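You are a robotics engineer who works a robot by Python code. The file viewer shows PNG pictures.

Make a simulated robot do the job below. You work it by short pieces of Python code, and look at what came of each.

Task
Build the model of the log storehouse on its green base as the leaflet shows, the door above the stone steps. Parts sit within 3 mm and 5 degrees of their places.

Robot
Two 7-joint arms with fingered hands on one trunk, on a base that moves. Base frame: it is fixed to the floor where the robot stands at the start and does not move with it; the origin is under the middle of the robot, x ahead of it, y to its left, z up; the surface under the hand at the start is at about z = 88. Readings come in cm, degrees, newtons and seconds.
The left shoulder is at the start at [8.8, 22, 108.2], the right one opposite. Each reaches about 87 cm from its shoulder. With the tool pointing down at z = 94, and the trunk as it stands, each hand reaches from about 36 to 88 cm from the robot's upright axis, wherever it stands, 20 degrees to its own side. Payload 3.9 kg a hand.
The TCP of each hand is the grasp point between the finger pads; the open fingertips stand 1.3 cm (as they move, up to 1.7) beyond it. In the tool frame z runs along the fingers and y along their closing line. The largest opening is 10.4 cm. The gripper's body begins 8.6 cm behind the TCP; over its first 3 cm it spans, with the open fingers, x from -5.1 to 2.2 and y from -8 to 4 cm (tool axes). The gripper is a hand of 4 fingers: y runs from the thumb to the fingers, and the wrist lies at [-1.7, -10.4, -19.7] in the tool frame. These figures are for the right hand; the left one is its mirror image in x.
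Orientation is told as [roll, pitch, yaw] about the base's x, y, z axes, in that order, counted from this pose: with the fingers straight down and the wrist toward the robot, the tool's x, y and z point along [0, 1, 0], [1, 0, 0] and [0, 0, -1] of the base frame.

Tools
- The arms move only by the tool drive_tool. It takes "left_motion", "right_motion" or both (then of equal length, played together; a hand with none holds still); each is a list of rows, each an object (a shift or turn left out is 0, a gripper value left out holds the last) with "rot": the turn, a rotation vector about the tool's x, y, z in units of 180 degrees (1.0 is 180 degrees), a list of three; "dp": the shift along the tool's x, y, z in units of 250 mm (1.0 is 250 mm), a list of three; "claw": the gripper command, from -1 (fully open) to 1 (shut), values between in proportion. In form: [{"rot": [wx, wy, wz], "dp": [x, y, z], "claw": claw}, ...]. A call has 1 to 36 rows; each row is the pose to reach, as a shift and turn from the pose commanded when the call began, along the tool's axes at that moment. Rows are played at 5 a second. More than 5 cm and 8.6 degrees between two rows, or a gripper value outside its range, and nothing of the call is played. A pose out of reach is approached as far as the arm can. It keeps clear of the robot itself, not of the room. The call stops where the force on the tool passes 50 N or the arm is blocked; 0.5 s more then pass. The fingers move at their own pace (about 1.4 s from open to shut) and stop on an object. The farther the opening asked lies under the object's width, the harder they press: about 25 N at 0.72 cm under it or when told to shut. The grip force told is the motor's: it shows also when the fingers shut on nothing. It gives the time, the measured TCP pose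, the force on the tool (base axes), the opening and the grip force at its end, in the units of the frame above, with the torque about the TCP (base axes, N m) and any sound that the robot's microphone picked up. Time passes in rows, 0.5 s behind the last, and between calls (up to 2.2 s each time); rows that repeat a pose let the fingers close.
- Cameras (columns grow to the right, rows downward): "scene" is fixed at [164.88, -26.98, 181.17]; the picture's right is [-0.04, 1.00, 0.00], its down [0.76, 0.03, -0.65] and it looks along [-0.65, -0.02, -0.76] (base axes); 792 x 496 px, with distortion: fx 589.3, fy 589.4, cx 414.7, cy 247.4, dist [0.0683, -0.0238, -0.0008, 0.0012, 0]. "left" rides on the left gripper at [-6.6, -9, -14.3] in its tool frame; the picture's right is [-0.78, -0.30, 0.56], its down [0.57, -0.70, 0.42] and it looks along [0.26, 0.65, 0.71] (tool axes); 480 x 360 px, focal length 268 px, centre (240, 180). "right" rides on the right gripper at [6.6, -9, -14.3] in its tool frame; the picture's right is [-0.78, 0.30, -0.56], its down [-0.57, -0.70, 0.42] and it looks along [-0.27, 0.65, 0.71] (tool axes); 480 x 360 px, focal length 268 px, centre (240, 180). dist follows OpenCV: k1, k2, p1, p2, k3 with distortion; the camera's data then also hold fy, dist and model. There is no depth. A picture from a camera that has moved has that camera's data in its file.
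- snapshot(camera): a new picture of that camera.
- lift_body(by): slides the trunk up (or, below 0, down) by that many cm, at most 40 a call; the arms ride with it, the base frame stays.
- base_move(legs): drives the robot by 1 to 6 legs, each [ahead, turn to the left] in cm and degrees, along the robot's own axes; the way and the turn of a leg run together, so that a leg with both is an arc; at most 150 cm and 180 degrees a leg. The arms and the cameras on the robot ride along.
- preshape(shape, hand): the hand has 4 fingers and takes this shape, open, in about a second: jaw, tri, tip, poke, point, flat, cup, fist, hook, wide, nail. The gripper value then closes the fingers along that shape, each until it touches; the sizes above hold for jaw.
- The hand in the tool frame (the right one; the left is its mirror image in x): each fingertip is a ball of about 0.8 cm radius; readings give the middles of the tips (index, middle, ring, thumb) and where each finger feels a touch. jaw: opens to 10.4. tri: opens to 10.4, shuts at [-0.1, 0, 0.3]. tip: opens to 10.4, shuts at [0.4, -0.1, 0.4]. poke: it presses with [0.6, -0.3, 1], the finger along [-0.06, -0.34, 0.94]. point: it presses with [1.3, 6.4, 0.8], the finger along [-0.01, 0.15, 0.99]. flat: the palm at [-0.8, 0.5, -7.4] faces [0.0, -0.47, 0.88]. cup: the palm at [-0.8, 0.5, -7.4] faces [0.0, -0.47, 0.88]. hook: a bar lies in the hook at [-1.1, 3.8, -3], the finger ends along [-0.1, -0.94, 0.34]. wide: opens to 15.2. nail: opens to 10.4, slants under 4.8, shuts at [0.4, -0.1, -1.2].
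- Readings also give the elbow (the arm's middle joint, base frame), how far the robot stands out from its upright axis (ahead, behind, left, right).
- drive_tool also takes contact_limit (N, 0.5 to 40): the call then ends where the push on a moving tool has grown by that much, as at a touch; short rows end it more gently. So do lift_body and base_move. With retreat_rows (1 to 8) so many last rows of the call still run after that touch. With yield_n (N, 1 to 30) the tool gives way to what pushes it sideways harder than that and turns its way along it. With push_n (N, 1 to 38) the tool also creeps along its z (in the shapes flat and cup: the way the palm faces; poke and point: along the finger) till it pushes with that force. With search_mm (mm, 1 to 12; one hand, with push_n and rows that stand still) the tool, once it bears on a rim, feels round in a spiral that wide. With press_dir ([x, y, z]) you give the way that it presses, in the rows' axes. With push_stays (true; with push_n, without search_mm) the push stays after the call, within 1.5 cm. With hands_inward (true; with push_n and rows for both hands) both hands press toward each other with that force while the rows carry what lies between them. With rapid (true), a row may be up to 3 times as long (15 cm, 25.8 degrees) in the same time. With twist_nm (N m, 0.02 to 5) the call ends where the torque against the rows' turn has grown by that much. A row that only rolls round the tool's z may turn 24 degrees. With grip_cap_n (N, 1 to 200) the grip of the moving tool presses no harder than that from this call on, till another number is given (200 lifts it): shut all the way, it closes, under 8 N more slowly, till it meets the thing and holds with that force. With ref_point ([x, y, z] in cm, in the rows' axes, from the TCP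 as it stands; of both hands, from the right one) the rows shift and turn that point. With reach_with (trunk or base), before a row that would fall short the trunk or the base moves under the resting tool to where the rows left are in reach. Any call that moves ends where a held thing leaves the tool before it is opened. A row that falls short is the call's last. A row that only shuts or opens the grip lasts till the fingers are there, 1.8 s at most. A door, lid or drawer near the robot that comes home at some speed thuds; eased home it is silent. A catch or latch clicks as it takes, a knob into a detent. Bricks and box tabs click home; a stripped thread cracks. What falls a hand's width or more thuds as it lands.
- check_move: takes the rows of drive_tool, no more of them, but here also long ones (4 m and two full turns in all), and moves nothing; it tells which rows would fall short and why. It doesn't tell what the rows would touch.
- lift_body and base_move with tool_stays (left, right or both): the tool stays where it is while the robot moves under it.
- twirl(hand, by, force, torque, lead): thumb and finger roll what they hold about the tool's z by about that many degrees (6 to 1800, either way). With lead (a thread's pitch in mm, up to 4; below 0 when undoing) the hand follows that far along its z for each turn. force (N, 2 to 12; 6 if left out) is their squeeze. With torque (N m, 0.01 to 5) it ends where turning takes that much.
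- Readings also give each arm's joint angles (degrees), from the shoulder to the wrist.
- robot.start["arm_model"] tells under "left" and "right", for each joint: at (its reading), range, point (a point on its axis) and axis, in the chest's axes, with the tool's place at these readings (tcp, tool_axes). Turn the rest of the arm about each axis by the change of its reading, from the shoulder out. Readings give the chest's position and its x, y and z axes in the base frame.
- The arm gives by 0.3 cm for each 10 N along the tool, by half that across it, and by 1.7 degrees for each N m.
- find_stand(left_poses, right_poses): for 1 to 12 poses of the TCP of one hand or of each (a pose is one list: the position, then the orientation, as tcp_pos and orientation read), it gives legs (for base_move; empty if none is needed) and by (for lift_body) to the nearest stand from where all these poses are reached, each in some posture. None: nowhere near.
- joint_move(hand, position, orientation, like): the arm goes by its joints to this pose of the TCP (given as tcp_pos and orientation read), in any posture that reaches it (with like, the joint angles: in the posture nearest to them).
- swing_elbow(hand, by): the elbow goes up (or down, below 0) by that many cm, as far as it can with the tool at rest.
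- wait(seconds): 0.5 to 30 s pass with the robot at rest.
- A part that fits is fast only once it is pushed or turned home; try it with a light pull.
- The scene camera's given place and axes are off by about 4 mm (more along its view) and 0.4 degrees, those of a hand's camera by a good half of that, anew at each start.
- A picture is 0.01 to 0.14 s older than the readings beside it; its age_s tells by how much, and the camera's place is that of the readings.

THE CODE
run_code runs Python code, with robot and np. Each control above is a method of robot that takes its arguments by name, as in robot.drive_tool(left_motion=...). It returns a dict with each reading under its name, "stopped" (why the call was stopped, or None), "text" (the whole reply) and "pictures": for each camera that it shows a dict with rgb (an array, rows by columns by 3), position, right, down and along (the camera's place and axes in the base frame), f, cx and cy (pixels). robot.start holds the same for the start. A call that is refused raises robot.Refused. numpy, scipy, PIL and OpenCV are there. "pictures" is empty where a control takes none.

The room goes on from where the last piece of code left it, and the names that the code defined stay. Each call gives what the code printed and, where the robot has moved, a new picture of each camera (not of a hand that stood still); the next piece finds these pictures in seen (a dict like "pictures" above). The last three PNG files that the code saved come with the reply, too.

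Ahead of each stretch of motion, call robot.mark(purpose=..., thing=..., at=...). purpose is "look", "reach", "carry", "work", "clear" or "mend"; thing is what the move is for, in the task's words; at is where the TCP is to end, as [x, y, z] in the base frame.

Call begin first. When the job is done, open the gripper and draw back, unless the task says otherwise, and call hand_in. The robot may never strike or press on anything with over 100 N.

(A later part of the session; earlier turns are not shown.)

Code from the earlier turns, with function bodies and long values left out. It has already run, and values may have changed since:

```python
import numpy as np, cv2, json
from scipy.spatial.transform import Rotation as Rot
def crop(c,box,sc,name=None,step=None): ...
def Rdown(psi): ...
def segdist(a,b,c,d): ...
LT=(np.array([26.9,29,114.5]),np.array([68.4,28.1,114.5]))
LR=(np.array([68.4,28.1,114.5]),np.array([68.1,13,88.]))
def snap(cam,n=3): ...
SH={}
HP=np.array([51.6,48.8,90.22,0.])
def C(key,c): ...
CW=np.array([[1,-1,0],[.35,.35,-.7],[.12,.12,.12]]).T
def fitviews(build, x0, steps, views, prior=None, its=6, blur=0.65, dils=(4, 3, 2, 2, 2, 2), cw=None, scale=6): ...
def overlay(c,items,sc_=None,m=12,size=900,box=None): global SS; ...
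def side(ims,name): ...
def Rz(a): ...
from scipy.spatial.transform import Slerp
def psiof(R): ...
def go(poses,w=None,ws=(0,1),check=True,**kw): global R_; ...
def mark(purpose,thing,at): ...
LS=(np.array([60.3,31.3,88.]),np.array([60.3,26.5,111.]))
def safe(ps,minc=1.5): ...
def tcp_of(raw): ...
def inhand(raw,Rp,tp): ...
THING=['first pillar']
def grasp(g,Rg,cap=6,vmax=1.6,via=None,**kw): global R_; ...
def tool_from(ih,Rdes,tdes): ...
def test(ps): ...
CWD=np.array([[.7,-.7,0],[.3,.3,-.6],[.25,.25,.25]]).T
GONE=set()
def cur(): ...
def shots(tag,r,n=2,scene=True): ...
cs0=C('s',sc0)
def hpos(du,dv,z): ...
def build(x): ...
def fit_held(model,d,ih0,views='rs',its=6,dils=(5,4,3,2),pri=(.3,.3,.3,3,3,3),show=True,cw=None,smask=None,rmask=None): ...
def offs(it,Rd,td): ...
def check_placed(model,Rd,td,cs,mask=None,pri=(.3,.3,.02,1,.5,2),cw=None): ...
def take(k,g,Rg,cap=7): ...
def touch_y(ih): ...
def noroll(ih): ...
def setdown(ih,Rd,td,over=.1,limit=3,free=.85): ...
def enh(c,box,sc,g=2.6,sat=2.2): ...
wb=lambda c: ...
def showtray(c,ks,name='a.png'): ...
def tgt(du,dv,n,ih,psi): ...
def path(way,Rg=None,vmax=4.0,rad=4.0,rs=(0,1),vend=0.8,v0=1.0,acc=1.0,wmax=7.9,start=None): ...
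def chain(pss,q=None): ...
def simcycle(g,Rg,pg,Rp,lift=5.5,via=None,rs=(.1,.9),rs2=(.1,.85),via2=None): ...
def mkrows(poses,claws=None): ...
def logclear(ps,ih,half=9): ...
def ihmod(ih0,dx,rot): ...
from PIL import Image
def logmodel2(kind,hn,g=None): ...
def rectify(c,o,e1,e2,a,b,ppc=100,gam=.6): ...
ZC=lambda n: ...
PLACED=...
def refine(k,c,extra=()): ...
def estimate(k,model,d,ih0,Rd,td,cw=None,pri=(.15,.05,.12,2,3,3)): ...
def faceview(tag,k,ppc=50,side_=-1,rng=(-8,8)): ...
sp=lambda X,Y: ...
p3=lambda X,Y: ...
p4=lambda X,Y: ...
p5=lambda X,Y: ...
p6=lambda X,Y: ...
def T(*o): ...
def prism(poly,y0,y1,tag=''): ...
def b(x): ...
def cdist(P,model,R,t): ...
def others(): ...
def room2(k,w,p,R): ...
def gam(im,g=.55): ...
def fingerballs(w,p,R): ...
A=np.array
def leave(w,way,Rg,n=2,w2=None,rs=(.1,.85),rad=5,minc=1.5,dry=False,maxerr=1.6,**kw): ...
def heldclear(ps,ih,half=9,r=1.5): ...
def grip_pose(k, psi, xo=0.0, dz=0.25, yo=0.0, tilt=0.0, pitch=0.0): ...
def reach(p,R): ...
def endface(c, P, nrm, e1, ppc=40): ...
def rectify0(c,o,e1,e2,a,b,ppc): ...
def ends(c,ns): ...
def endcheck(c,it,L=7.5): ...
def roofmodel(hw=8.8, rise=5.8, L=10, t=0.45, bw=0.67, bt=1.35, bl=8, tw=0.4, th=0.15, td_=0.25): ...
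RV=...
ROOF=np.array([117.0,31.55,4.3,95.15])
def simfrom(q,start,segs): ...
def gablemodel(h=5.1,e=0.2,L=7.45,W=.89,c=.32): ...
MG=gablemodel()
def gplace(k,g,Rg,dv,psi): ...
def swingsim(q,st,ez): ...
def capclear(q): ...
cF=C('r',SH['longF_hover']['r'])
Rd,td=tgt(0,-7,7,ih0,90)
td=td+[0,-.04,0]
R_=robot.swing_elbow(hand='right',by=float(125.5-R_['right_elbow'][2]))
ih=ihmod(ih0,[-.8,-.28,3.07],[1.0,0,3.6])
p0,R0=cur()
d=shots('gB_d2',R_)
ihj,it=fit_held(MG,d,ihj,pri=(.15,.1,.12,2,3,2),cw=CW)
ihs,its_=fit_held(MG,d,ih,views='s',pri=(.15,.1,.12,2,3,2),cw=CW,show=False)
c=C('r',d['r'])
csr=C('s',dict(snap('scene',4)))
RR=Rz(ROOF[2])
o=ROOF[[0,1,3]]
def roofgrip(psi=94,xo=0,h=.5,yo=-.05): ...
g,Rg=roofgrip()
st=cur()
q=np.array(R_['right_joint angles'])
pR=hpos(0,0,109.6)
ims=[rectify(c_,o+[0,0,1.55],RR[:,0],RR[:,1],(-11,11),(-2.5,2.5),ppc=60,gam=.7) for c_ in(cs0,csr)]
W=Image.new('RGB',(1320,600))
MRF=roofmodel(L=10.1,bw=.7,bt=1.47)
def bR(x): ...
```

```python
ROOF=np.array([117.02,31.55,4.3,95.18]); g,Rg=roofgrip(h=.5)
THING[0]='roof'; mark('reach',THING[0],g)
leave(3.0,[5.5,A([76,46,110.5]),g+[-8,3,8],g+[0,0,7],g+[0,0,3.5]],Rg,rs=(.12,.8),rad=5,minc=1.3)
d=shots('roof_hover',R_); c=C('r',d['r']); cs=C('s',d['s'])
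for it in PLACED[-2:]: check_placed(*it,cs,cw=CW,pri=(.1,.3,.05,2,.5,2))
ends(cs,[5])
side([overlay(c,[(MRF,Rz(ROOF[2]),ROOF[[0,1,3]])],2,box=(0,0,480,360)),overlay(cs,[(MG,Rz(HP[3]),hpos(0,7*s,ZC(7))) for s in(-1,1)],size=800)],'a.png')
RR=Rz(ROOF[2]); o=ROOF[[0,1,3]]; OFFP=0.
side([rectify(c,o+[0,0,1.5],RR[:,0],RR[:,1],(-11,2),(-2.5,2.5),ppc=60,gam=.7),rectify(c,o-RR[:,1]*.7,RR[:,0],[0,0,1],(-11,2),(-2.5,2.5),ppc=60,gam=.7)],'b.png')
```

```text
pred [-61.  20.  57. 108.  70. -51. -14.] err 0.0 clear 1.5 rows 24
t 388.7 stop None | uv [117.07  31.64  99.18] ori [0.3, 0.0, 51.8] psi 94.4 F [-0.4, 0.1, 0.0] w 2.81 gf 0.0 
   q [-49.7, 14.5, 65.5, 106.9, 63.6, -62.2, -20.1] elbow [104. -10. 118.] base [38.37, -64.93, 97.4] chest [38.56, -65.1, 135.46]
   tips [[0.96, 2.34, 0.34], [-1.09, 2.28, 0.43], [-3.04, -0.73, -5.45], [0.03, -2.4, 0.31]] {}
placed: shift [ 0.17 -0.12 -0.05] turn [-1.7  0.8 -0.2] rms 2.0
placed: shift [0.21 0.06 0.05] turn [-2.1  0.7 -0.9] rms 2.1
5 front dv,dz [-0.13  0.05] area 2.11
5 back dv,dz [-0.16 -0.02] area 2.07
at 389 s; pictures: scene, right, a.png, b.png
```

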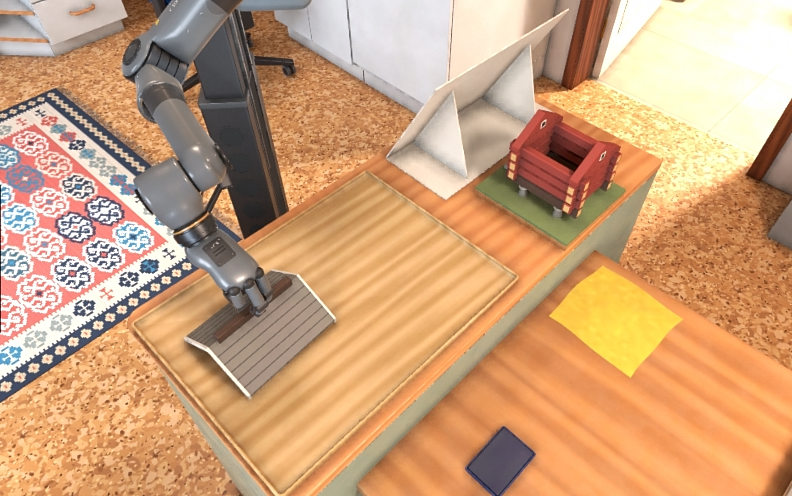

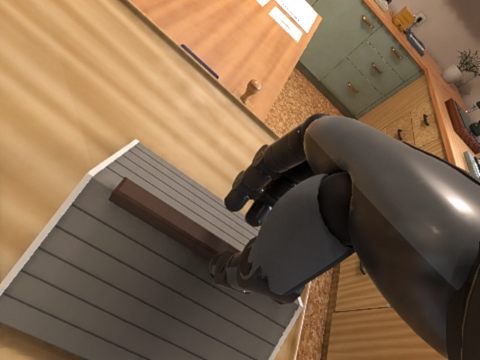

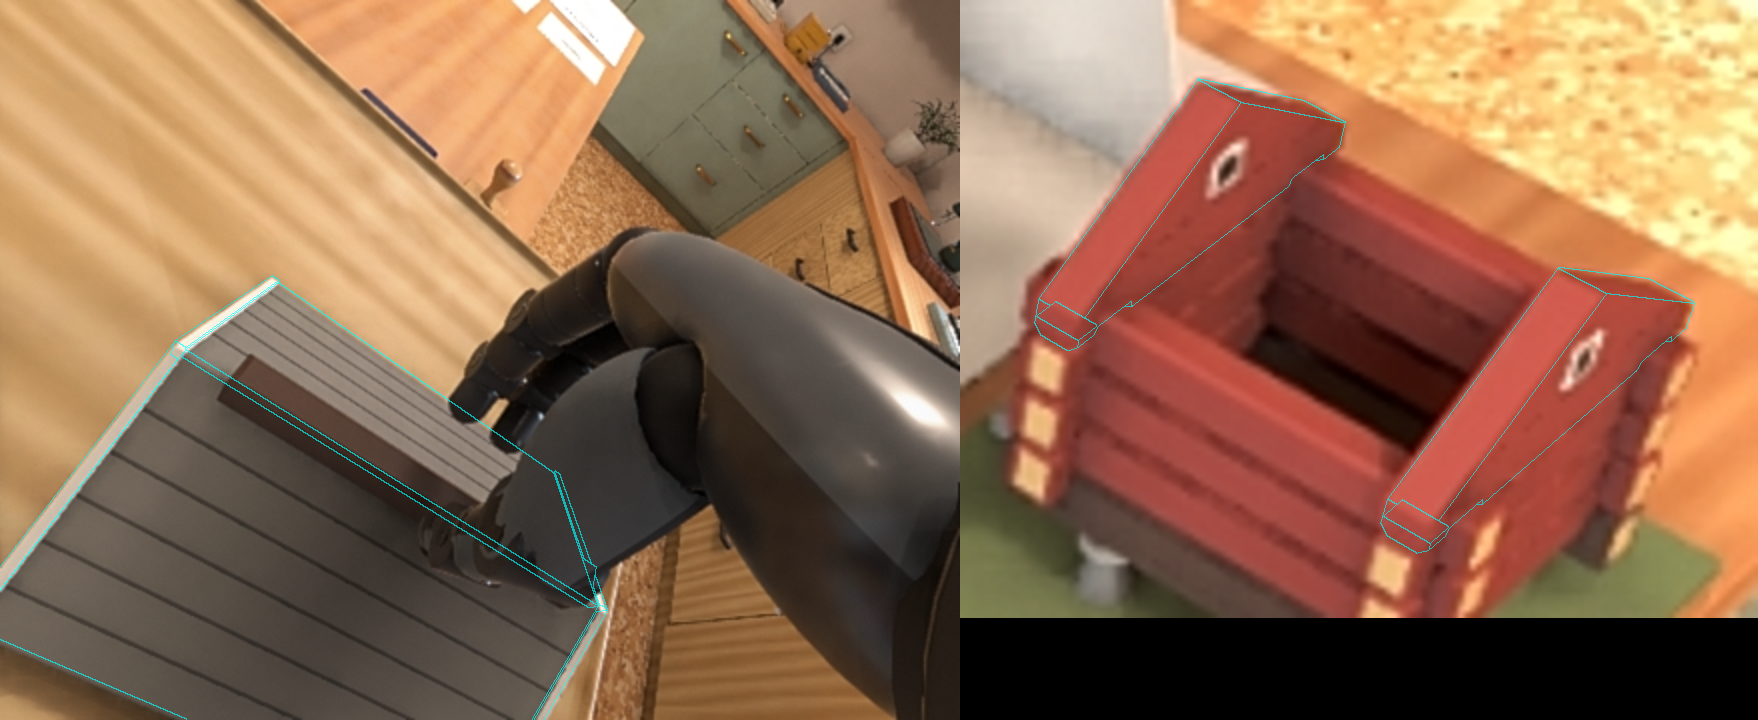

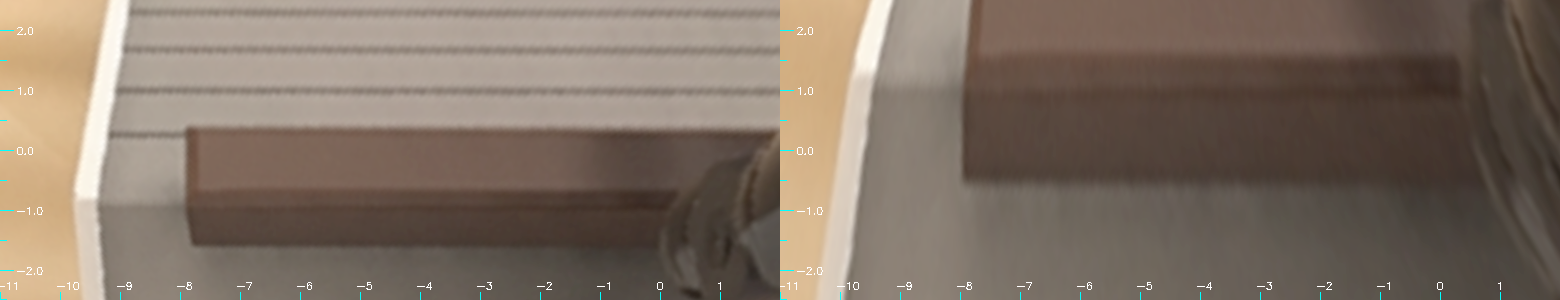

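```python
MRF=roofmodel(L=10.1,bw=.7,bt=1.15)
g,Rg=roofgrip(h=.27)
grasp(g,Rg,cap=12,vmax=1.3,via=g+[0,0,2]); GONE.add('roof')
d=shots('roof_grip',R_); tt=R_['right_touch']; pT,RT=tcp_of(d['r']); print([None if a is None else (pT+RT@a).round(2).tolist() for a in tt])
Rp,tp=inhand(d['r'],Rz(ROOF[2]),ROOF[[0,1,3]]); ih0=(Rp,tp); print(tp.round(2),touch_y(ih0))
ihg,itg=fit_held(MRF,d,ih0,pri=(.3,.15,.1,1,1,3),cw=CWD)
```

```text
t 391.5 stop None | uv [116.81  31.51  95.79] ori [-0.5, 0.0, 51.7] psi 94.3 F [-1.0, -0.9, 0.3] w 0.64 gf 11.3 
   q [-47.9, 13.2, 62.9, 104.0, 61.2, -58.7, -22.4] elbow [103. -10. 117.] base [38.37, -64.93, 97.4] chest [38.55, -65.11, 135.46]
   tips [[0.82, 0.98, 0.43], [-1.15, 1.07, 0.39], [-3.05, -0.74, -6.01], [0.03, -1.39, 0.24]] {'right_touch': [[0.75, 0.44, 0.4], [-1.07, 0.42, 0.31], None, [-0.01, -0.97, 0.25]]}
   at [116.89  31.57  95.84] aim [117.02  31.6   95.81]
[[116.11, 31.96, 95.44], [117.93, 32.07, 95.54], None, [116.98, 30.61, 95.59]]
[-0.12 -0.03  0.66] -0.21125
fit change (tool axes) [-0.03 -0.2  -0.12  0.7   0.41  0.  ] rms 2.6 in tool [-0.15 -0.23  0.55]
at 391 s; pictures: scene, right, a.png
```

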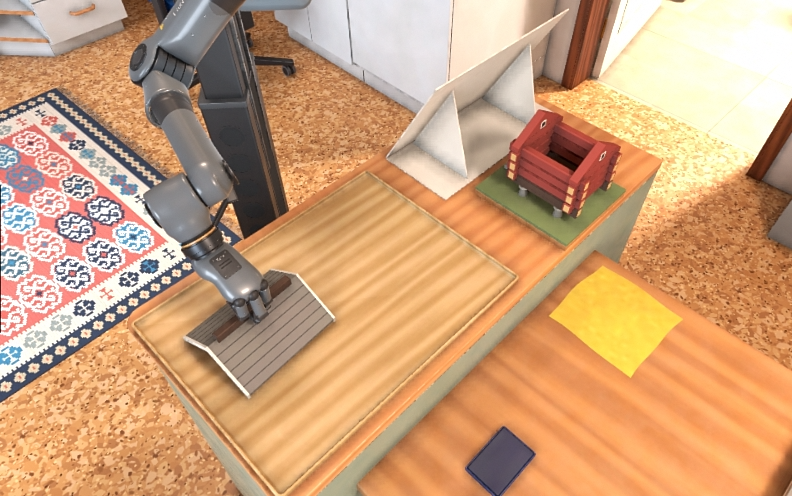

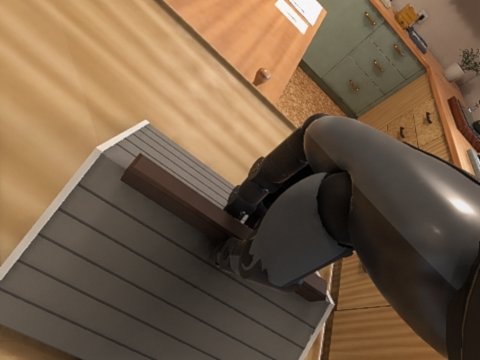

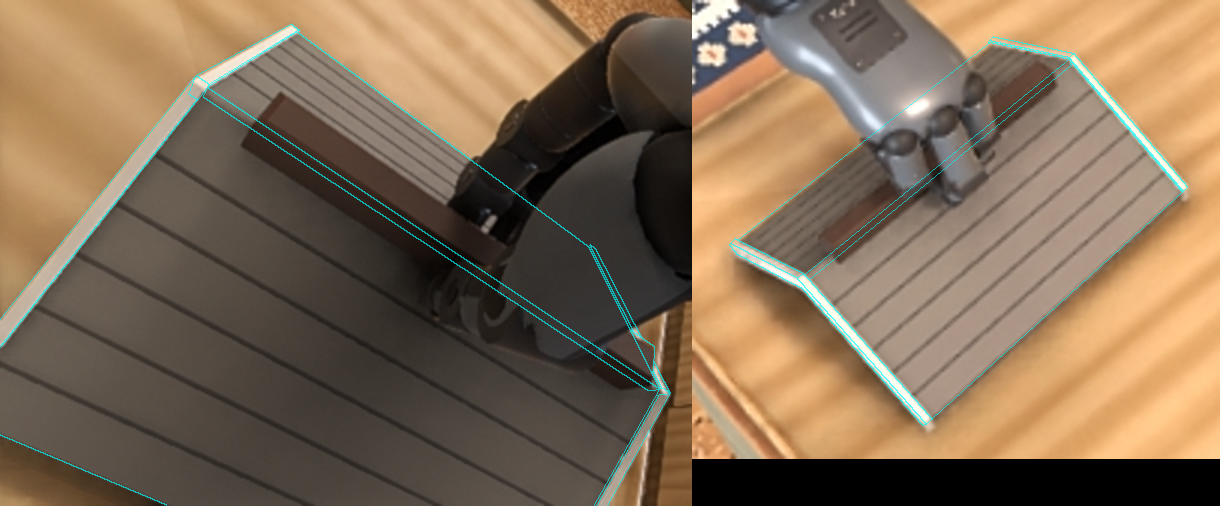

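```python
p0,R0=cur(); mark('carry',THING[0],hpos(0,0,109.2))
r=go([(p0+[0,0,z],R0) for z in(.3,.9,1.7,2.5)]); assert r['stopped'] is None
d=shots('roof_lift',R_); ih0=(ih0[0],np.array([-.14,-.23,.6]))
ihl,itl=fit_held(MRF,d,ih0,pri=(.3,.15,.2,3,3,3),cw=CWD)
p0,R0=cur(); Rd=Rz(90+HP[3]); td=hpos(0,-.05,108.6); pg,Rg2=tool_from(ih0,Rd,td); print(pg,psiof(Rg2))
ps=path([p0+[0,0,7],A([94,45,114.5]),A([72,49,118.]),pg+[0,0,8.6],pg+[0,0,2.2]],Rg2,rad=5,rs=(.08,.68),v0=.6,vend=.4,vmax=3.4,acc=.7,wmax=6)
chain([ps,path([pg],Rg2,vmax=1,start=ps[-1])]); test(ps)
pts=[A([x,s*y,-.658*y-1.0]) for x in np.linspace(-10.1,10.1,21) for y in np.linspace(0,8.9,7) for s in(1,-1)]
for p,R in ps:
    P=[p+R@(ih0[1]+ih0[0]@a) for a in pts]
    dl=min(min(segdist(a,a+1e-3,*L) for L in(LT,LR,LS)) for a in P[::3])
    dg=min(cdist(a,*it) for it in PLACED[-2:] for a in P if abs(a[0]-HP[0])<14) if p[0]<74 else 9
    print(p.round(0),round(psiof(R)),'leaflet %.1f gables %.1f'%(dl,dg))
```

```text
t 392.8 stop None | uv [116.67  31.7   98.51] ori [-0.5, 0.1, 51.7] psi 94.3 F [-1.5, -0.6, -1.6] w 0.65 gf 11.8 
   q [-48.8, 13.3, 65.0, 107.2, 61.6, -61.8, -20.6] elbow [103. -10. 117.] base [38.37, -64.93, 97.4] chest [38.58, -65.1, 135.45]
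   tips [[0.82, 0.98, 0.43], [-1.15, 1.07, 0.39], [-3.06, -0.48, -6.4], [0.03, -1.39, 0.24]] {'right_touch': [[0.71, 0.54, 0.43], [-1.13, 0.45, 0.32], None, [-0.02, -0.88, 0.19]]} torque [0.01, -0.01, -0.01]
fit change (tool axes) [-0.03  0.01  0.03  1.79 -1.06  0.06] rms 2.6 in tool [-0.17 -0.22  0.63]
[ 51.33512823  48.64971571 109.19879699] 180.1784324216487
  seg 29 err 0.0 clear 13.5 elbow z 127 [ 28.  66. -15.  88.  86. -69. -29.] dq 8 |j6| 62
  seg 3 err 0.0 clear 12.5 elbow z 126 [ 27.  64. -16.  87.  85. -67. -30.] dq 1 |j6| 67
pred [ 28.  66. -15.  88.  86. -69. -29.] err 0.0 clear 13.5 rows 29 dq 8.0 min|j6| 62.0 | every row is in reach
[117.  32.  99.] 94 leaflet 39.8 gables 9.0
[117.  32. 101.] 94 leaflet 39.6 gables 9.0
[116.  32. 103.] 94 leaflet 39.1 gables 9.0
[115.  33. 106.] 96 leaflet 37.6 gables 9.0
[112.  34. 107.] 100 leaflet 35.1 gables 9.0
[110.  36. 108.] 105 leaflet 32.7 gables 9.0
[107.  37. 109.] 111 leaflet 30.4 gables 9.0
[104.  39. 110.] 116 leaflet 28.3 gables 9.0
[102.  40. 111.] 122 leaflet 26.2 gables 9.0
[100.  42. 112.] 128 leaflet 24.3 gables 9.0
[ 97.  43. 113.] 134 leaflet 22.6 gables 9.0
[ 95.  44. 114.] 140 leaflet 20.9 gables 9.0
[ 93.  45. 115.] 146 leaflet 19.1 gables 9.0
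[ 90.  46. 115.] 152 leaflet 17.2 gables 9.0
[ 87.  46. 116.] 158 leaflet 15.3 gables 9.0
[ 84.  47. 116.] 164 leaflet 13.7 gables 9.0
[ 81.  47. 117.] 170 leaflet 12.3 gables 9.0
[ 77.  48. 117.] 175 leaflet 11.3 gables 9.0
[ 74.  49. 118.] 179 leaflet 10.7 gables 9.0
[ 71.  49. 118.] 180 leaflet 10.8 gables 8.1
[ 67.  49. 118.] 180 leaflet 10.8 gables 6.3
[ 64.  49. 118.] 180 leaflet 10.7 gables 4.4
[ 61.  49. 118.] 180 leaflet 10.5 gables 2.8
[ 57.  49. 118.] 180 leaflet 10.4 gables 3.9
[ 54.  49. 117.] 180 leaflet 10.3 gables 5.4
[ 52.  49. 116.] 180 leaflet 10.3 gables 5.0
[ 51.  49. 114.] 180 leaflet 10.5 gables 3.6
[ 51.  49. 112.] 180 leaflet 11.0 gables 2.4
[ 51.  49. 111.] 180 leaflet 11.3 gables 1.8
at 393 s; pictures: scene, right, a.png
```

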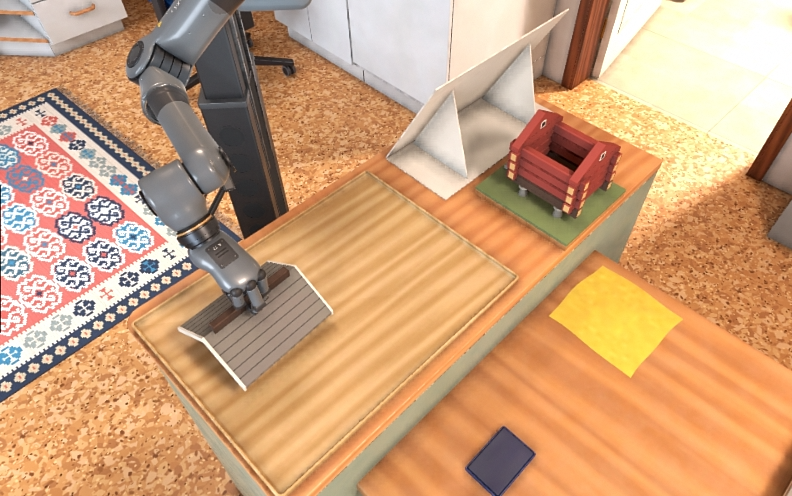

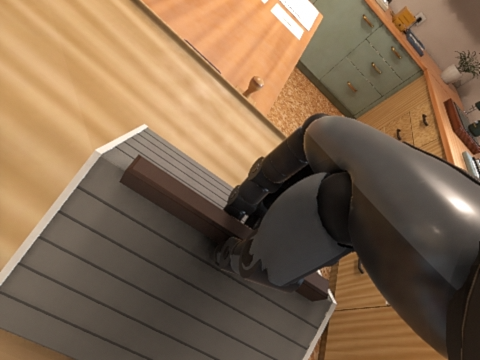

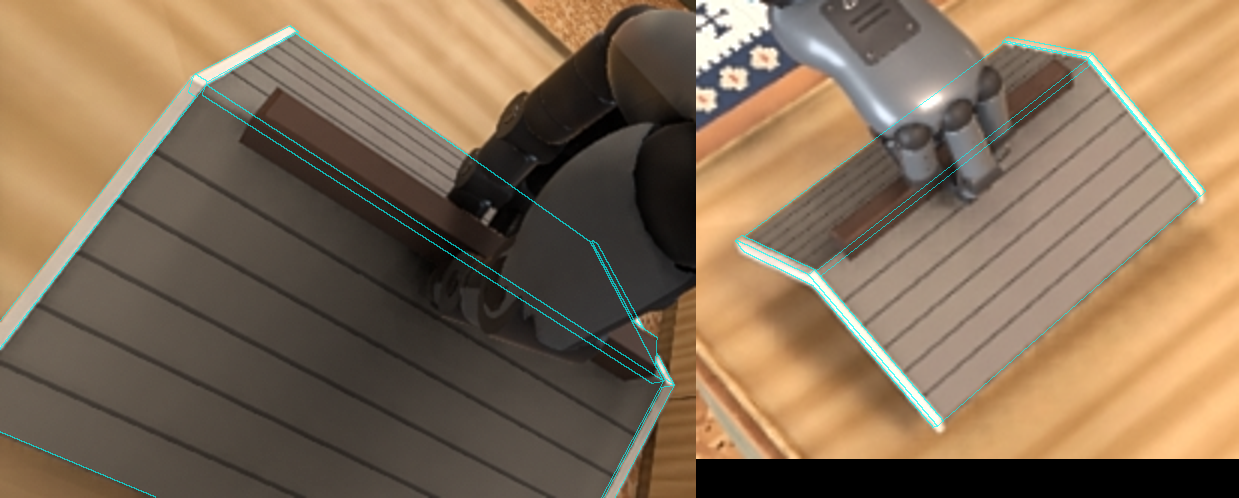

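```python
ps=path([p0+[0,0,7],A([94,45,114.5]),A([72,49,118.3]),pg+[0,0,9],pg+[0,0,4]],Rg2,rad=5,rs=(.08,.68),v0=.6,vend=.4,vmax=3.4,acc=.7,wmax=6)
r=go(safe(ps,4)); assert r['stopped'] is None
d=shots('roof_h',R_,n=3)
ihr,itr=fit_held(MRF,d,ihl,views='r',pri=(.3,.15,.2,3,3,3),cw=CWD,show=False); offs(itr,Rd,td)
ihs,its_=fit_held(MRF,d,ihl,views='s',pri=(.3,.1,.1,2,2,2),cw=CWD,show=False); offs(its_,Rd,td)
ihj,itj=fit_held(MRF,d,ihl,pri=(.3,.15,.2,3,3,3),cw=CWD); offs(itj,Rd,td); print(touch_y(ih0))
crop(C('s',d['s']),(480,60,660,230),6,'b.png')
```

```text
pred q [ 29.  67. -14.  89.  87. -71. -28.] err 0.0 clear 14.4 rows 29 max dq 8.0
t 398.9 stop None | uv [ 51.7   48.97 113.27] ori [-0.5, -0.2, 137.1] psi 179.7 F [0.4, -0.1, -0.9] w 0.63 gf 12.1 
   q [27.3, 62.5, -8.8, 88.7, 82.7, -74.2, -28.6] elbow [ 87.  27. 125.] base [38.37, -64.93, 97.4] chest [38.62, -65.09, 135.53]
   tips [[0.77, 0.92, 0.32], [-1.08, 1.07, 0.41], [-3.03, -0.4, -6.47], [-0.15, -1.52, 0.27]] {'right_touch': [[0.68, 0.38, 0.45], [-1.14, 0.52, 0.43], None, [-0.07, -0.94, 0.28]]} torque [-0.01, -0.01, 0.02]
fit change (tool axes) [ 0.01 -0.12  0.06 -0.52  0.69 -1.69] rms 2.2 in tool [-0.16 -0.34  0.69]
part - place: shift [0.42 0.31 3.93] turn about u,v,z [ 0.4 -1.   1.2]
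fit change (tool axes) [-0.02 -0.52 -0.12 -0.73  0.36 -1.78] rms 2.6 in tool [-0.18 -0.74  0.51]
part - place: shift [0.81 0.34 4.1 ] turn about u,v,z [ 0.7 -0.8  1.2]
fit change (tool axes) [ 0.02 -0.17  0.09 -0.81  0.56 -1.55] rms 2.3 in tool [-0.15 -0.39  0.72]
part - place: shift [0.46 0.3  3.89] turn about u,v,z [ 0.5 -0.7  1. ]
-0.23874999999999996
at 399 s; pictures: scene, right, a.png, b.png
```

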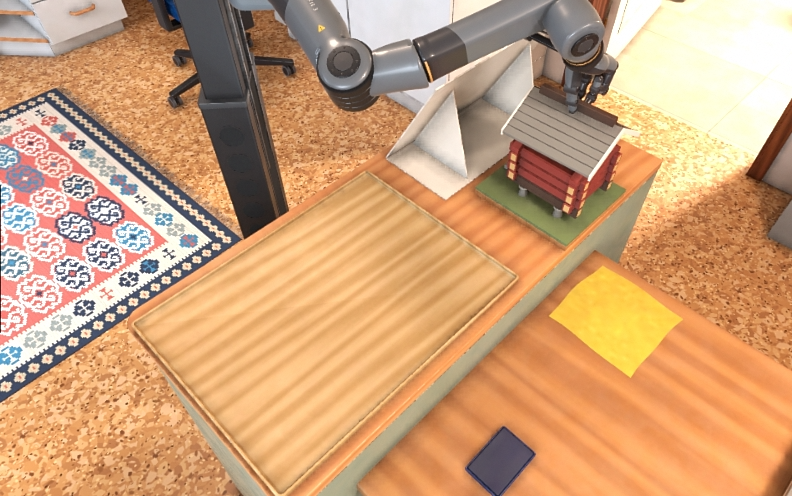

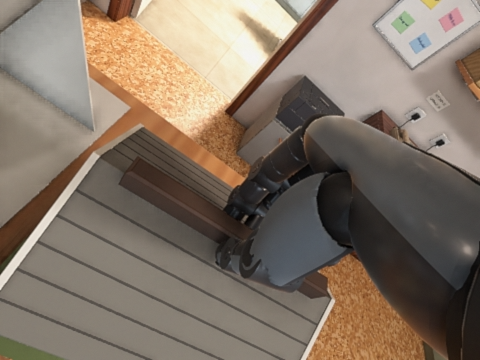

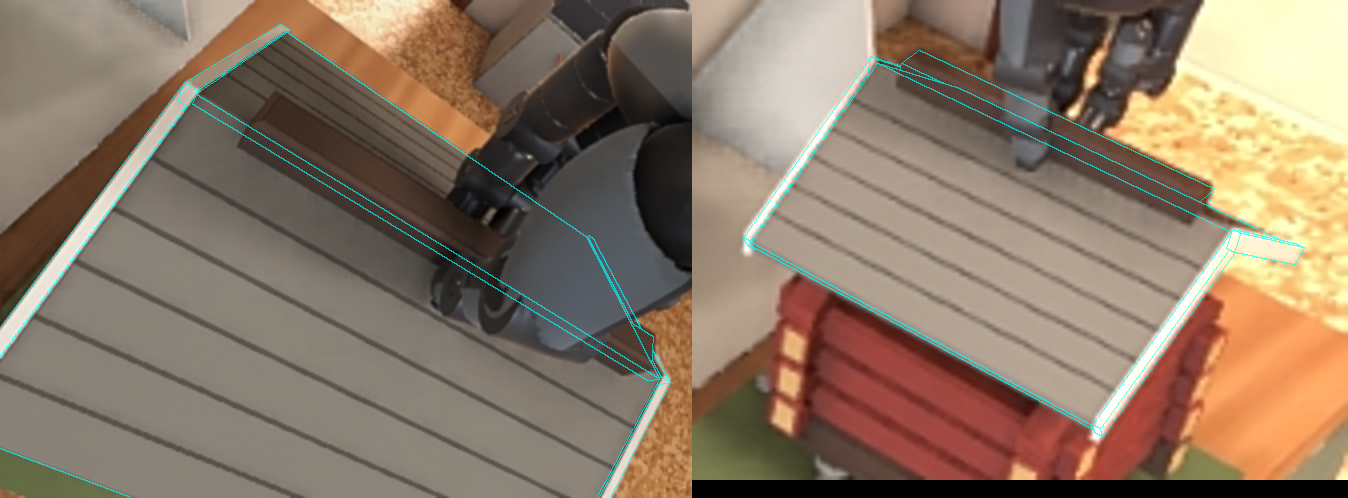

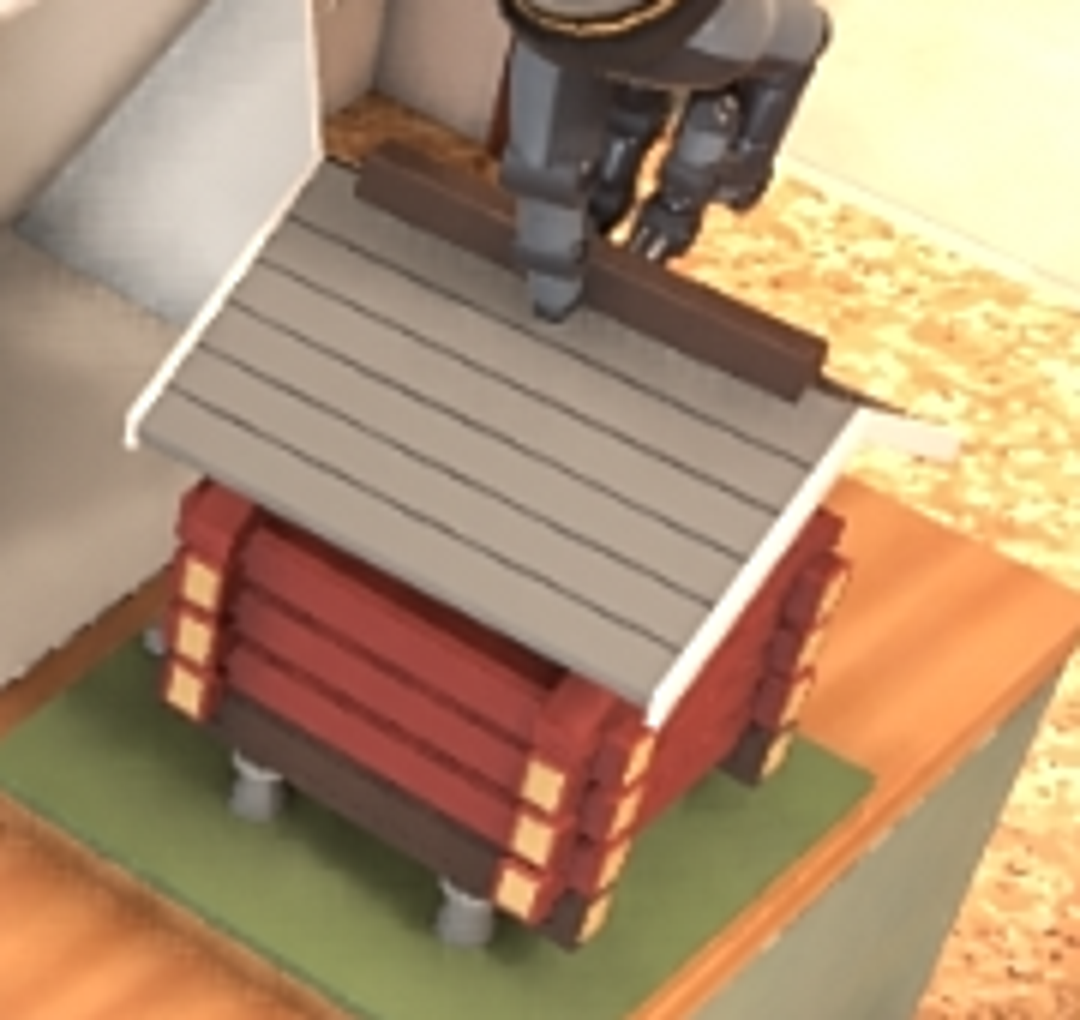

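```python
ih=(ihj[0],np.array([-.16,-.31,.66])); pg,Rg2=tool_from(ih,Rd,td); p0,R0=cur(); sl=Slerp([0,1],Rot.from_matrix([R0,Rg2]))
ps=[(np.r_[p0[:2]+(pg-p0)[:2]*s,pg[2]+z],sl(s).as_matrix()) for s,z in((.4,3.5),(.8,3.0),(1,2.5),(1,2.0),(1,1.5),(1,1.1))]
go(safe(ps,4),contact_limit=2.5); print('tool - aim',(cur()[0]-pg).round(2))
d=shots('roof_h2',R_,n=3)
ihr,itr=fit_held(MRF,d,ih,views='r',pri=(.3,.15,.2,3,3,3),cw=CWD,show=False); offs(itr,Rd,td)
ihs,its_=fit_held(MRF,d,ih,views='s',pri=(.3,.05,.2,2,2,2),cw=CWD,show=False); offs(its_,Rd,td)
ihj,itj=fit_held(MRF,d,ih,pri=(.3,.15,.2,3,3,3),cw=CWD); offs(itj,Rd,td); print(touch_y(ih0)); ends(C('s',d['s']),[5]);
```

```text
pred q [ 25.  61. -10.  88.  81. -71. -29.] err 0.0 clear 11.6 rows 6 max dq 1.0
t 400.6 stop None | uv [ 51.27  48.63 110.28] ori [0.3, -0.9, 136.1] psi 178.7 F [-0.3, -0.3, -0.8] w 0.63 gf 12.0 
   q [25.3, 60.4, -9.6, 88.2, 81.3, -71.1, -28.6] elbow [ 87.  26. 124.] base [38.37, -64.93, 97.4] chest [38.64, -65.12, 135.53]
   tips [[0.77, 0.92, 0.32], [-1.08, 1.07, 0.41], [-3.03, -0.4, -6.47], [-0.15, -1.52, 0.27]] {'right_touch': [[0.6, 0.41, 0.42], [-1.13, 0.47, 0.4], None, [-0.08, -0.88, 0.32]]} torque [-0.01, 0.03, -0.07]
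tool - aim [-0.   -0.02  1.07]
fit change (tool axes) [ 0.01 -0.05  0.05  0.1  -0.15 -0.22] rms 2.3 in tool [-0.15 -0.36  0.71]
part - place: shift [ 0.05 -0.03  1.02] turn about u,v,z [-0.1 -0.1  0.2]
fit change (tool axes) [ 0.08 -0.15  0.03 -0.2   0.15 -0.6 ] rms 2.6 in tool [-0.08 -0.46  0.69]
part - place: shift [ 0.15 -0.11  1.04] turn about u,v,z [-0.4  0.2  0.6]
fit change (tool axes) [ 0.02 -0.07  0.06  0.04 -0.13 -0.13] rms 2.3 in tool [-0.14 -0.38  0.72]
part - place: shift [ 0.06 -0.04  1.01] turn about u,v,z [-0.1 -0.1  0.1]
-0.22625
5 front dv,dz [-0.13  0.02] area 2.09
5 back dv,dz [-0.16 -0.04] area 2.01
at 401 s; pictures: scene, right, a.png
```

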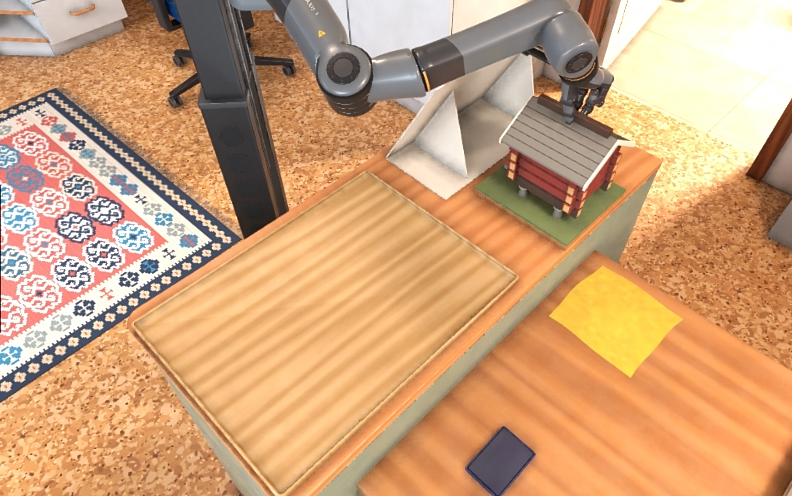

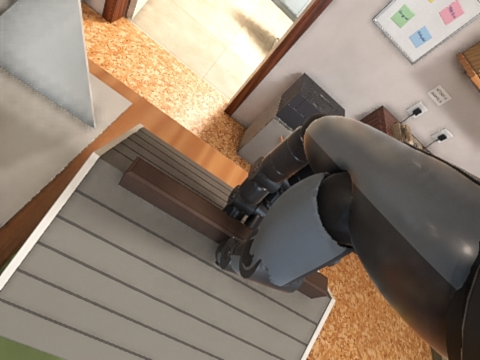

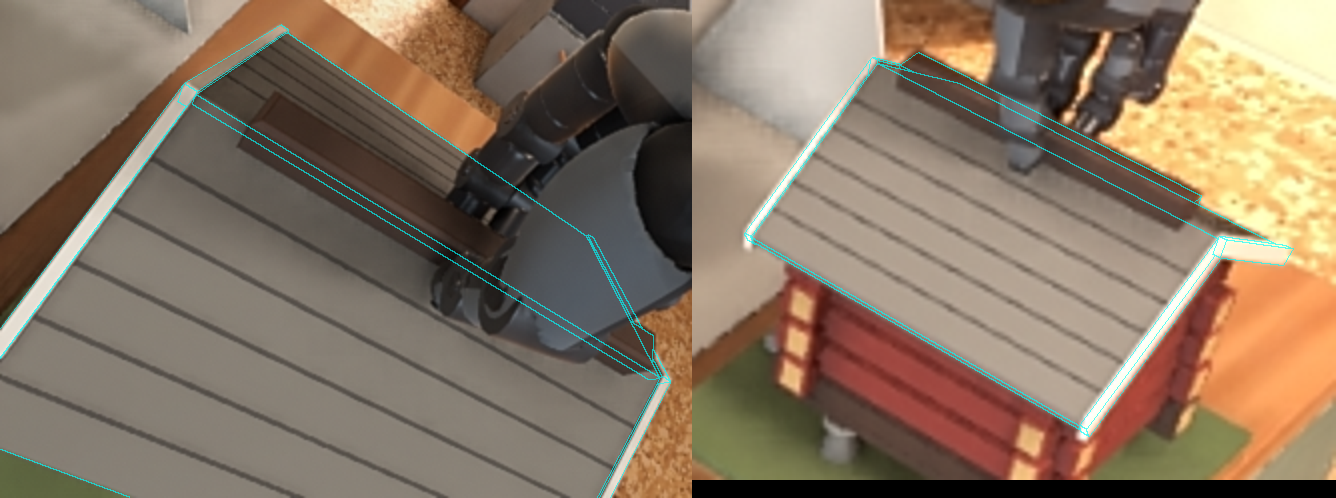

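```python
p0,R0=cur()
go([(p0+[0,.03,-z],R0) for z in np.arange(.25,1.85,.2)],contact_limit=2.5); print('went',(cur()[0]-p0).round(2))
d=shots('roof_d',R_,n=3)
ihs,its_=fit_held(MRF,d,ihj,views='s',pri=(.3,.05,.2,2,2,2),cw=CWD,show=False); offs(its_,Rd,td)
ihj2,itj=fit_held(MRF,d,ihj,pri=(.3,.15,.2,3,3,3),cw=CWD); offs(itj,Rd,td); ends(C('s',d['s']),[5]);
crop(C('s',d['s']),(480,70,660,230),6,'b.png')
```

```text
t 402.6 stop None | uv [ 51.33  48.54 108.83] ori [0.2, -0.9, 136.1] psi 178.7 F [0.4, -0.5, -1.1] w 0.62 gf 12.1 
   q [24.4, 59.6, -10.1, 87.7, 80.7, -69.9, -29.6] elbow [ 87.  26. 124.] base [38.37, -64.93, 97.4] chest [38.62, -65.09, 135.53]
   tips [[0.86, 1.02, 0.41], [-1.08, 1.07, 0.41], [-3.03, -0.4, -6.47], [0.02, -1.5, 0.31]] {'right_touch': [[0.73, 0.5, 0.53], [-1.13, 0.55, 0.49], None, [0.06, -0.92, 0.34]]} torque [0.02, 0.03, 0.0]
went [ 0.04 -0.08 -1.52]
fit change (tool axes) [ 0.06 -0.02 -0.   -0.38  0.25  0.69] rms 2.7 in tool [-0.08 -0.4   0.72]
part - place: shift [ 0.12 -0.18 -0.51] turn about u,v,z [-0.3  0.3 -0.5]
fit change (tool axes) [ 0.05 -0.04  0.06 -0.64 -0.34  1.03] rms 2.4 in tool [-0.09 -0.42  0.78]
part - place: shift [ 0.14 -0.17 -0.58] turn about u,v,z [ 0.3  0.6 -0.9]
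5 front dv,dz [-0.08  0.38] area 3.05
5 back dv,dz [-0.09  0.38] area 3.29
at 403 s; pictures: scene, right, a.png, b.png
```

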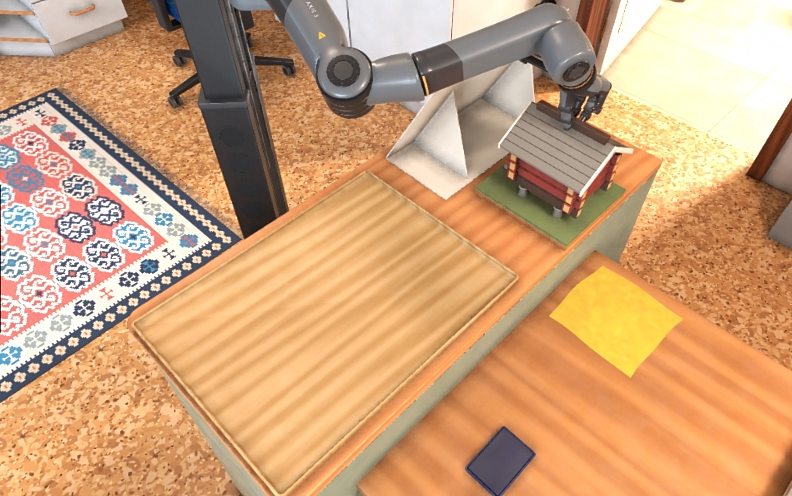

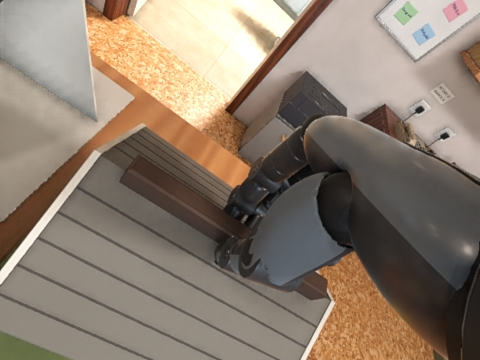

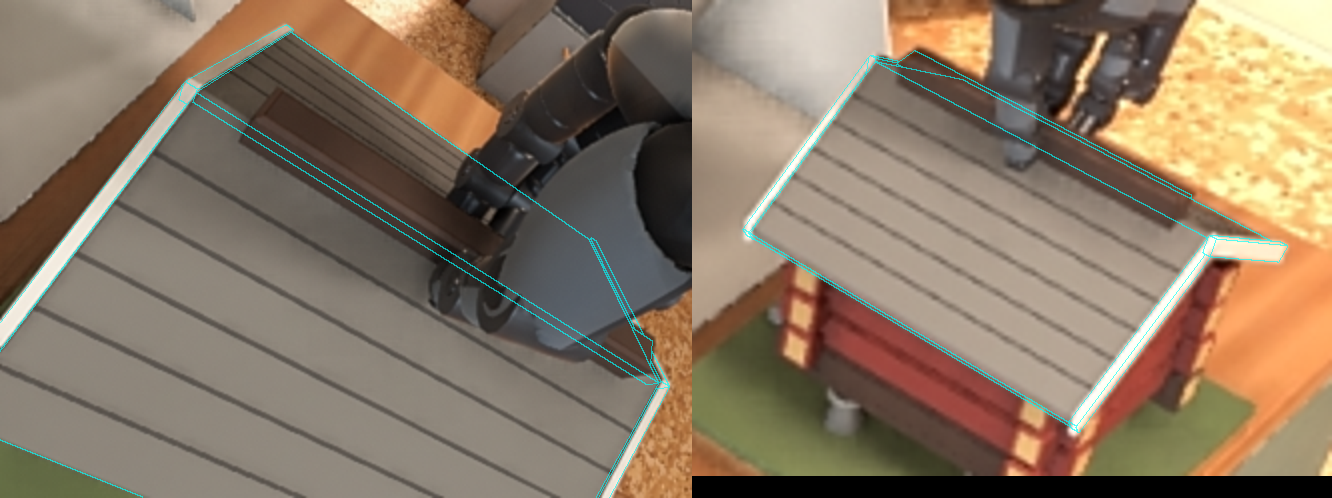

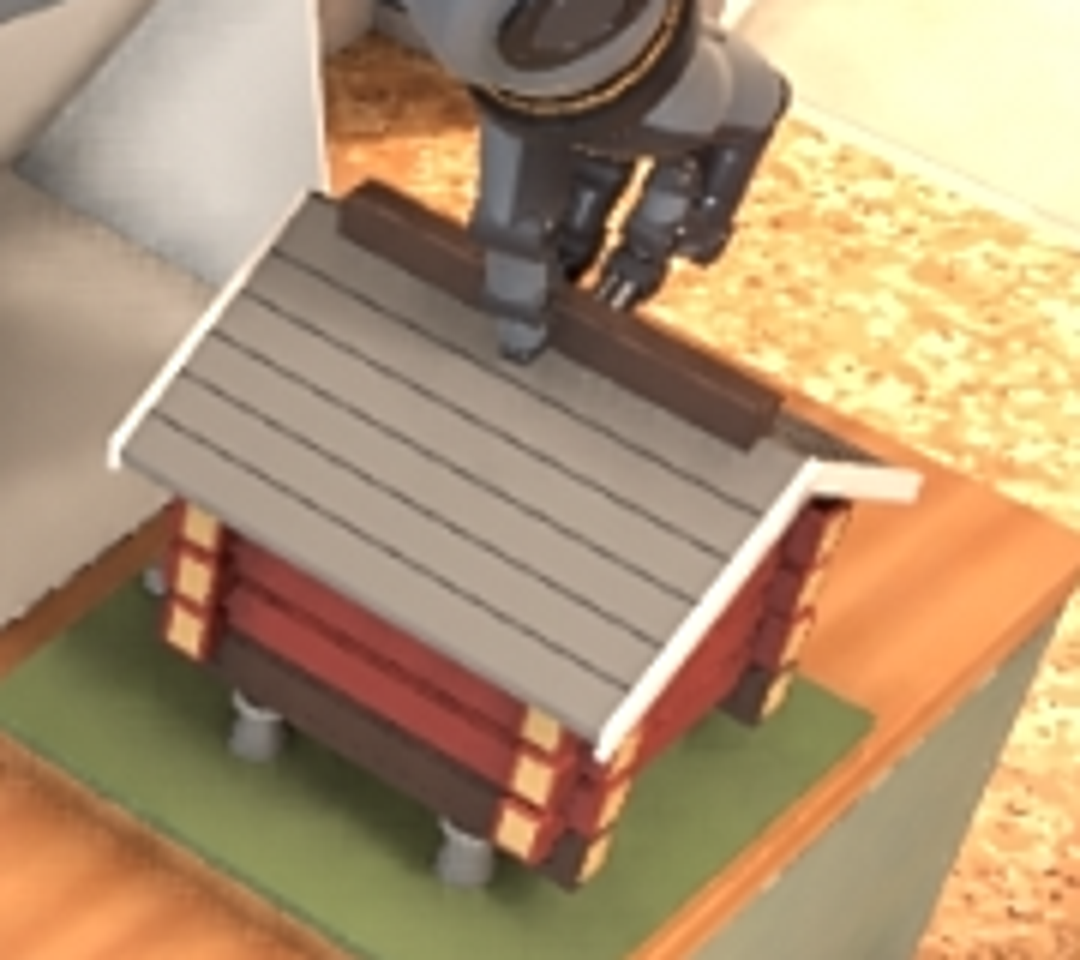

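```python
print(cur())
print(R_['text'])
```

```text
(array([ 51.29581416,  48.54975882, 108.80986486]), array([[-0.02275719, -0.99959537, -0.01706451],
       [-0.99973336,  0.0228205 , -0.0035248 ],
       [ 0.00391279,  0.01697975, -0.99984818]]))
time: 402.6
left_tcp_pos: [7.44, -13.08, 138.88]
left_orientation: [0.0, 0.0, 97.0]
left_wrist_force: [-0.4, -0.4, -0.4]
left_torque: [-0.01, 0.02, 0.0]
left_grip_width: 10.38
left_finger_force: 0.0
left_shape: jaw
left_fingertips: [[-1.14, 5.96, 0.4], [1.06, 6.01, 0.4], [3.52, 5.96, 0.04], [-0.07, -6.02, 0.08]]
left_joint angles: [58.0, 69.3, -18.0, 118.0, 71.5, -102.5, 48.9]
left_elbow: [-9.93, -45.31, 135.95]
right_tcp_pos: [70.64, 1.01, 108.83]
right_orientation: [0.2, -0.9, 136.1]
right_wrist_force: [0.4, -0.5, -1.1]
right_torque: [0.02, 0.03, 0.0]
right_grip_width: 0.62
right_finger_force: 12.1
right_shape: tri
right_fingertips: [[0.86, 1.02, 0.41], [-1.08, 1.07, 0.41], [-3.03, -0.4, -6.47], [0.02, -1.5, 0.31]]
right_touch: [[0.73, 0.5, 0.53], [-1.13, 0.55, 0.49], -, [0.06, -0.92, 0.34]]
right_joint angles: [24.4, 59.6, -10.1, 87.7, 80.7, -69.9, -29.6]
right_elbow: [81.87, -40.08, 123.71]
right joints allow a turn about the tool's z of: [130.0, -70.0]
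trunk travel left (down, up): [-80.8, 13.2]
robot x, y, heading: [38.37, -64.93, 97.4]
stands out: [67.4, 23.8, 53.3, 53.3]
chest position: [38.62, -65.09, 135.53]
chest axes: [[-0.1237, 0.9923, -0.0004], [-0.9923, -0.1237, 0.0002], [0.0001, 0.0004, 1.0]]
at 403 s; pictures: none, as the robot has not moved
```

```python
d=shots('roof_a',R_,n=4)
ihj3,it=fit_held(MRF,d,ihj2,pri=(.3,.15,.2,3,3,3),cw=CWD)
offs(it,Rd,td); print(td, Rd.round(3)); print(type(MRF), MRF if len(str(MRF))<3000 else str(MRF)[:3000])
from PIL import Image
Image.fromarray(d['s']['rgb']).resize((1584,992),Image.LANCZOS).save('b.png')
Image.fromarray(d['r']['rgb']).resize((1440,1080),Image.LANCZOS).save('c.png')
```

```text
fit change (tool axes) [-0.   -0.01 -0.01 -0.04  0.03  0.01] rms 2.4 in tool [-0.1  -0.43  0.77]
part - place: shift [ 0.15 -0.16 -0.57] turn about u,v,z [ 0.3  0.6 -0.9]
[ 51.56466807  48.79550195 108.6       ] [[-0.003 -1.     0.   ]
 [ 1.    -0.003  0.   ]
 [ 0.     0.     1.   ]]
<class 'list'> [[(array([[ 9.7,  8.8, -5.8],
       [-9.7,  8.8, -5.8],
       [-9.7,  0. ,  0. ],
       [ 9.7,  0. ,  0. ]]), array([0.        , 0.55031336, 0.8349582 ]), '(np.int64(0), np.int64(1), np.int64(1))'), (array([[-9.7       ,  8.55235899, -6.17573119],
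       [-9.7       ,  0.        , -0.53894913],
       [-9.7       ,  0.        ,  0.        ],
       [-9.7       ,  8.8       , -5.8       ]]), array([-1.,  0.,  0.]), '(np.int64(-1), np.int64(0), np.int64(0))'), (array([[ 9.7       ,  8.55235899, -6.17573119],
       [-9.7       ,  8.55235899, -6.17573119],
       [-9.7       ,  8.8       , -5.8       ],
       [ 9.7       ,  8.8       , -5.8       ]]), array([-0.        ,  0.8349582 , -0.55031336]), '(np.int64(0), np.int64(1), np.int64(-1))'), (array([[ 9.7       ,  0.        ,  0.        ],
       [-9.7       ,  0.        ,  0.        ],
       [-9.7       ,  0.        , -0.53894913],
       [ 9.7       ,  0.        , -0.53894913]]), array([-0., -1., -0.]), '(np.int64(0), np.int64(-1), np.int64(0))'), (array([[ 9.7       ,  8.8       , -5.8       ],
       [ 9.7       ,  0.        ,  0.        ],
       [ 9.7       ,  0.        , -0.53894913],
       [ 9.7       ,  8.55235899, -6.17573119]]), array([ 1., -0., -0.]), '(np.int64(1), np.int64(0), np.int64(0))'), (array([[ 9.7       ,  0.        , -0.53894913],
       [-9.7       ,  0.        , -0.53894913],
       [-9.7       ,  8.55235899, -6.17573119],
       [ 9.7       ,  8.55235899, -6.17573119]]), array([-0.        , -0.55031336, -0.8349582 ]), '(np.int64(0), np.int64(-1), np.int64(-1))')], [(array([[-10.1       ,   8.41478065,  -6.38447074],
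       [-10.1       ,   0.        ,  -0.83836532],
       [-10.1       ,   0.        ,   0.17964971],
       [-10.1       ,   8.882547  ,  -5.67475627]]), array([-1.,  0.,  0.]), 'w(np.int64(-1), np.int64(0), np.int64(0))'), (array([[ -9.7       ,   8.882547  ,  -5.67475627],
       [-10.1       ,   8.882547  ,  -5.67475627],
       [-10.1       ,   0.        ,   0.17964971],
       [ -9.7       ,   0.        ,   0.17964971]]), array([0.        , 0.55031336, 0.8349582 ]), 'w(np.int64(0), np.int64(1), np.int64(1))'), (array([[ -9.7       ,   8.41478065,  -6.38447074],
       [-10.1       ,   8.41478065,  -6.38447074],
       [-10.1       ,   8.882547  ,  -5.67475627],
       [ -9.7       ,   8.882547  ,  -5.67475627]]), array([-0.        ,  0.8349582 , -0.55031336]), 'w(np.int64(0), np.int64(1), np.int64(-1))'), (array([[ -9.7       ,   0.        ,   0.17964971],
       [-10.1       ,   0.        ,   0.17964971],
       [-10.1       ,   0.        ,  -0.83836532],
       [ -9.7       ,   0.        ,  -0.83836532]]), array([-0., -1., -0.]), 'w(np.int64(0), np.int64(-1), np.int64(0))'), (array([[-9.7       ,  8.882547  , -5.67475627],
       [-9.7       ,  0.        ,  0.17964971],
       [-9.7       ,  0.        , -0.83836532],
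       [-9.7       ,  8.41478065, -6.38447074]]), array([1., 0., 0.]), 'w(np.int64(1), np.int64(0), np.int64(0))'), (array([[ -9.7
at 403 s; pictures: a.png, b.png, c.png
```

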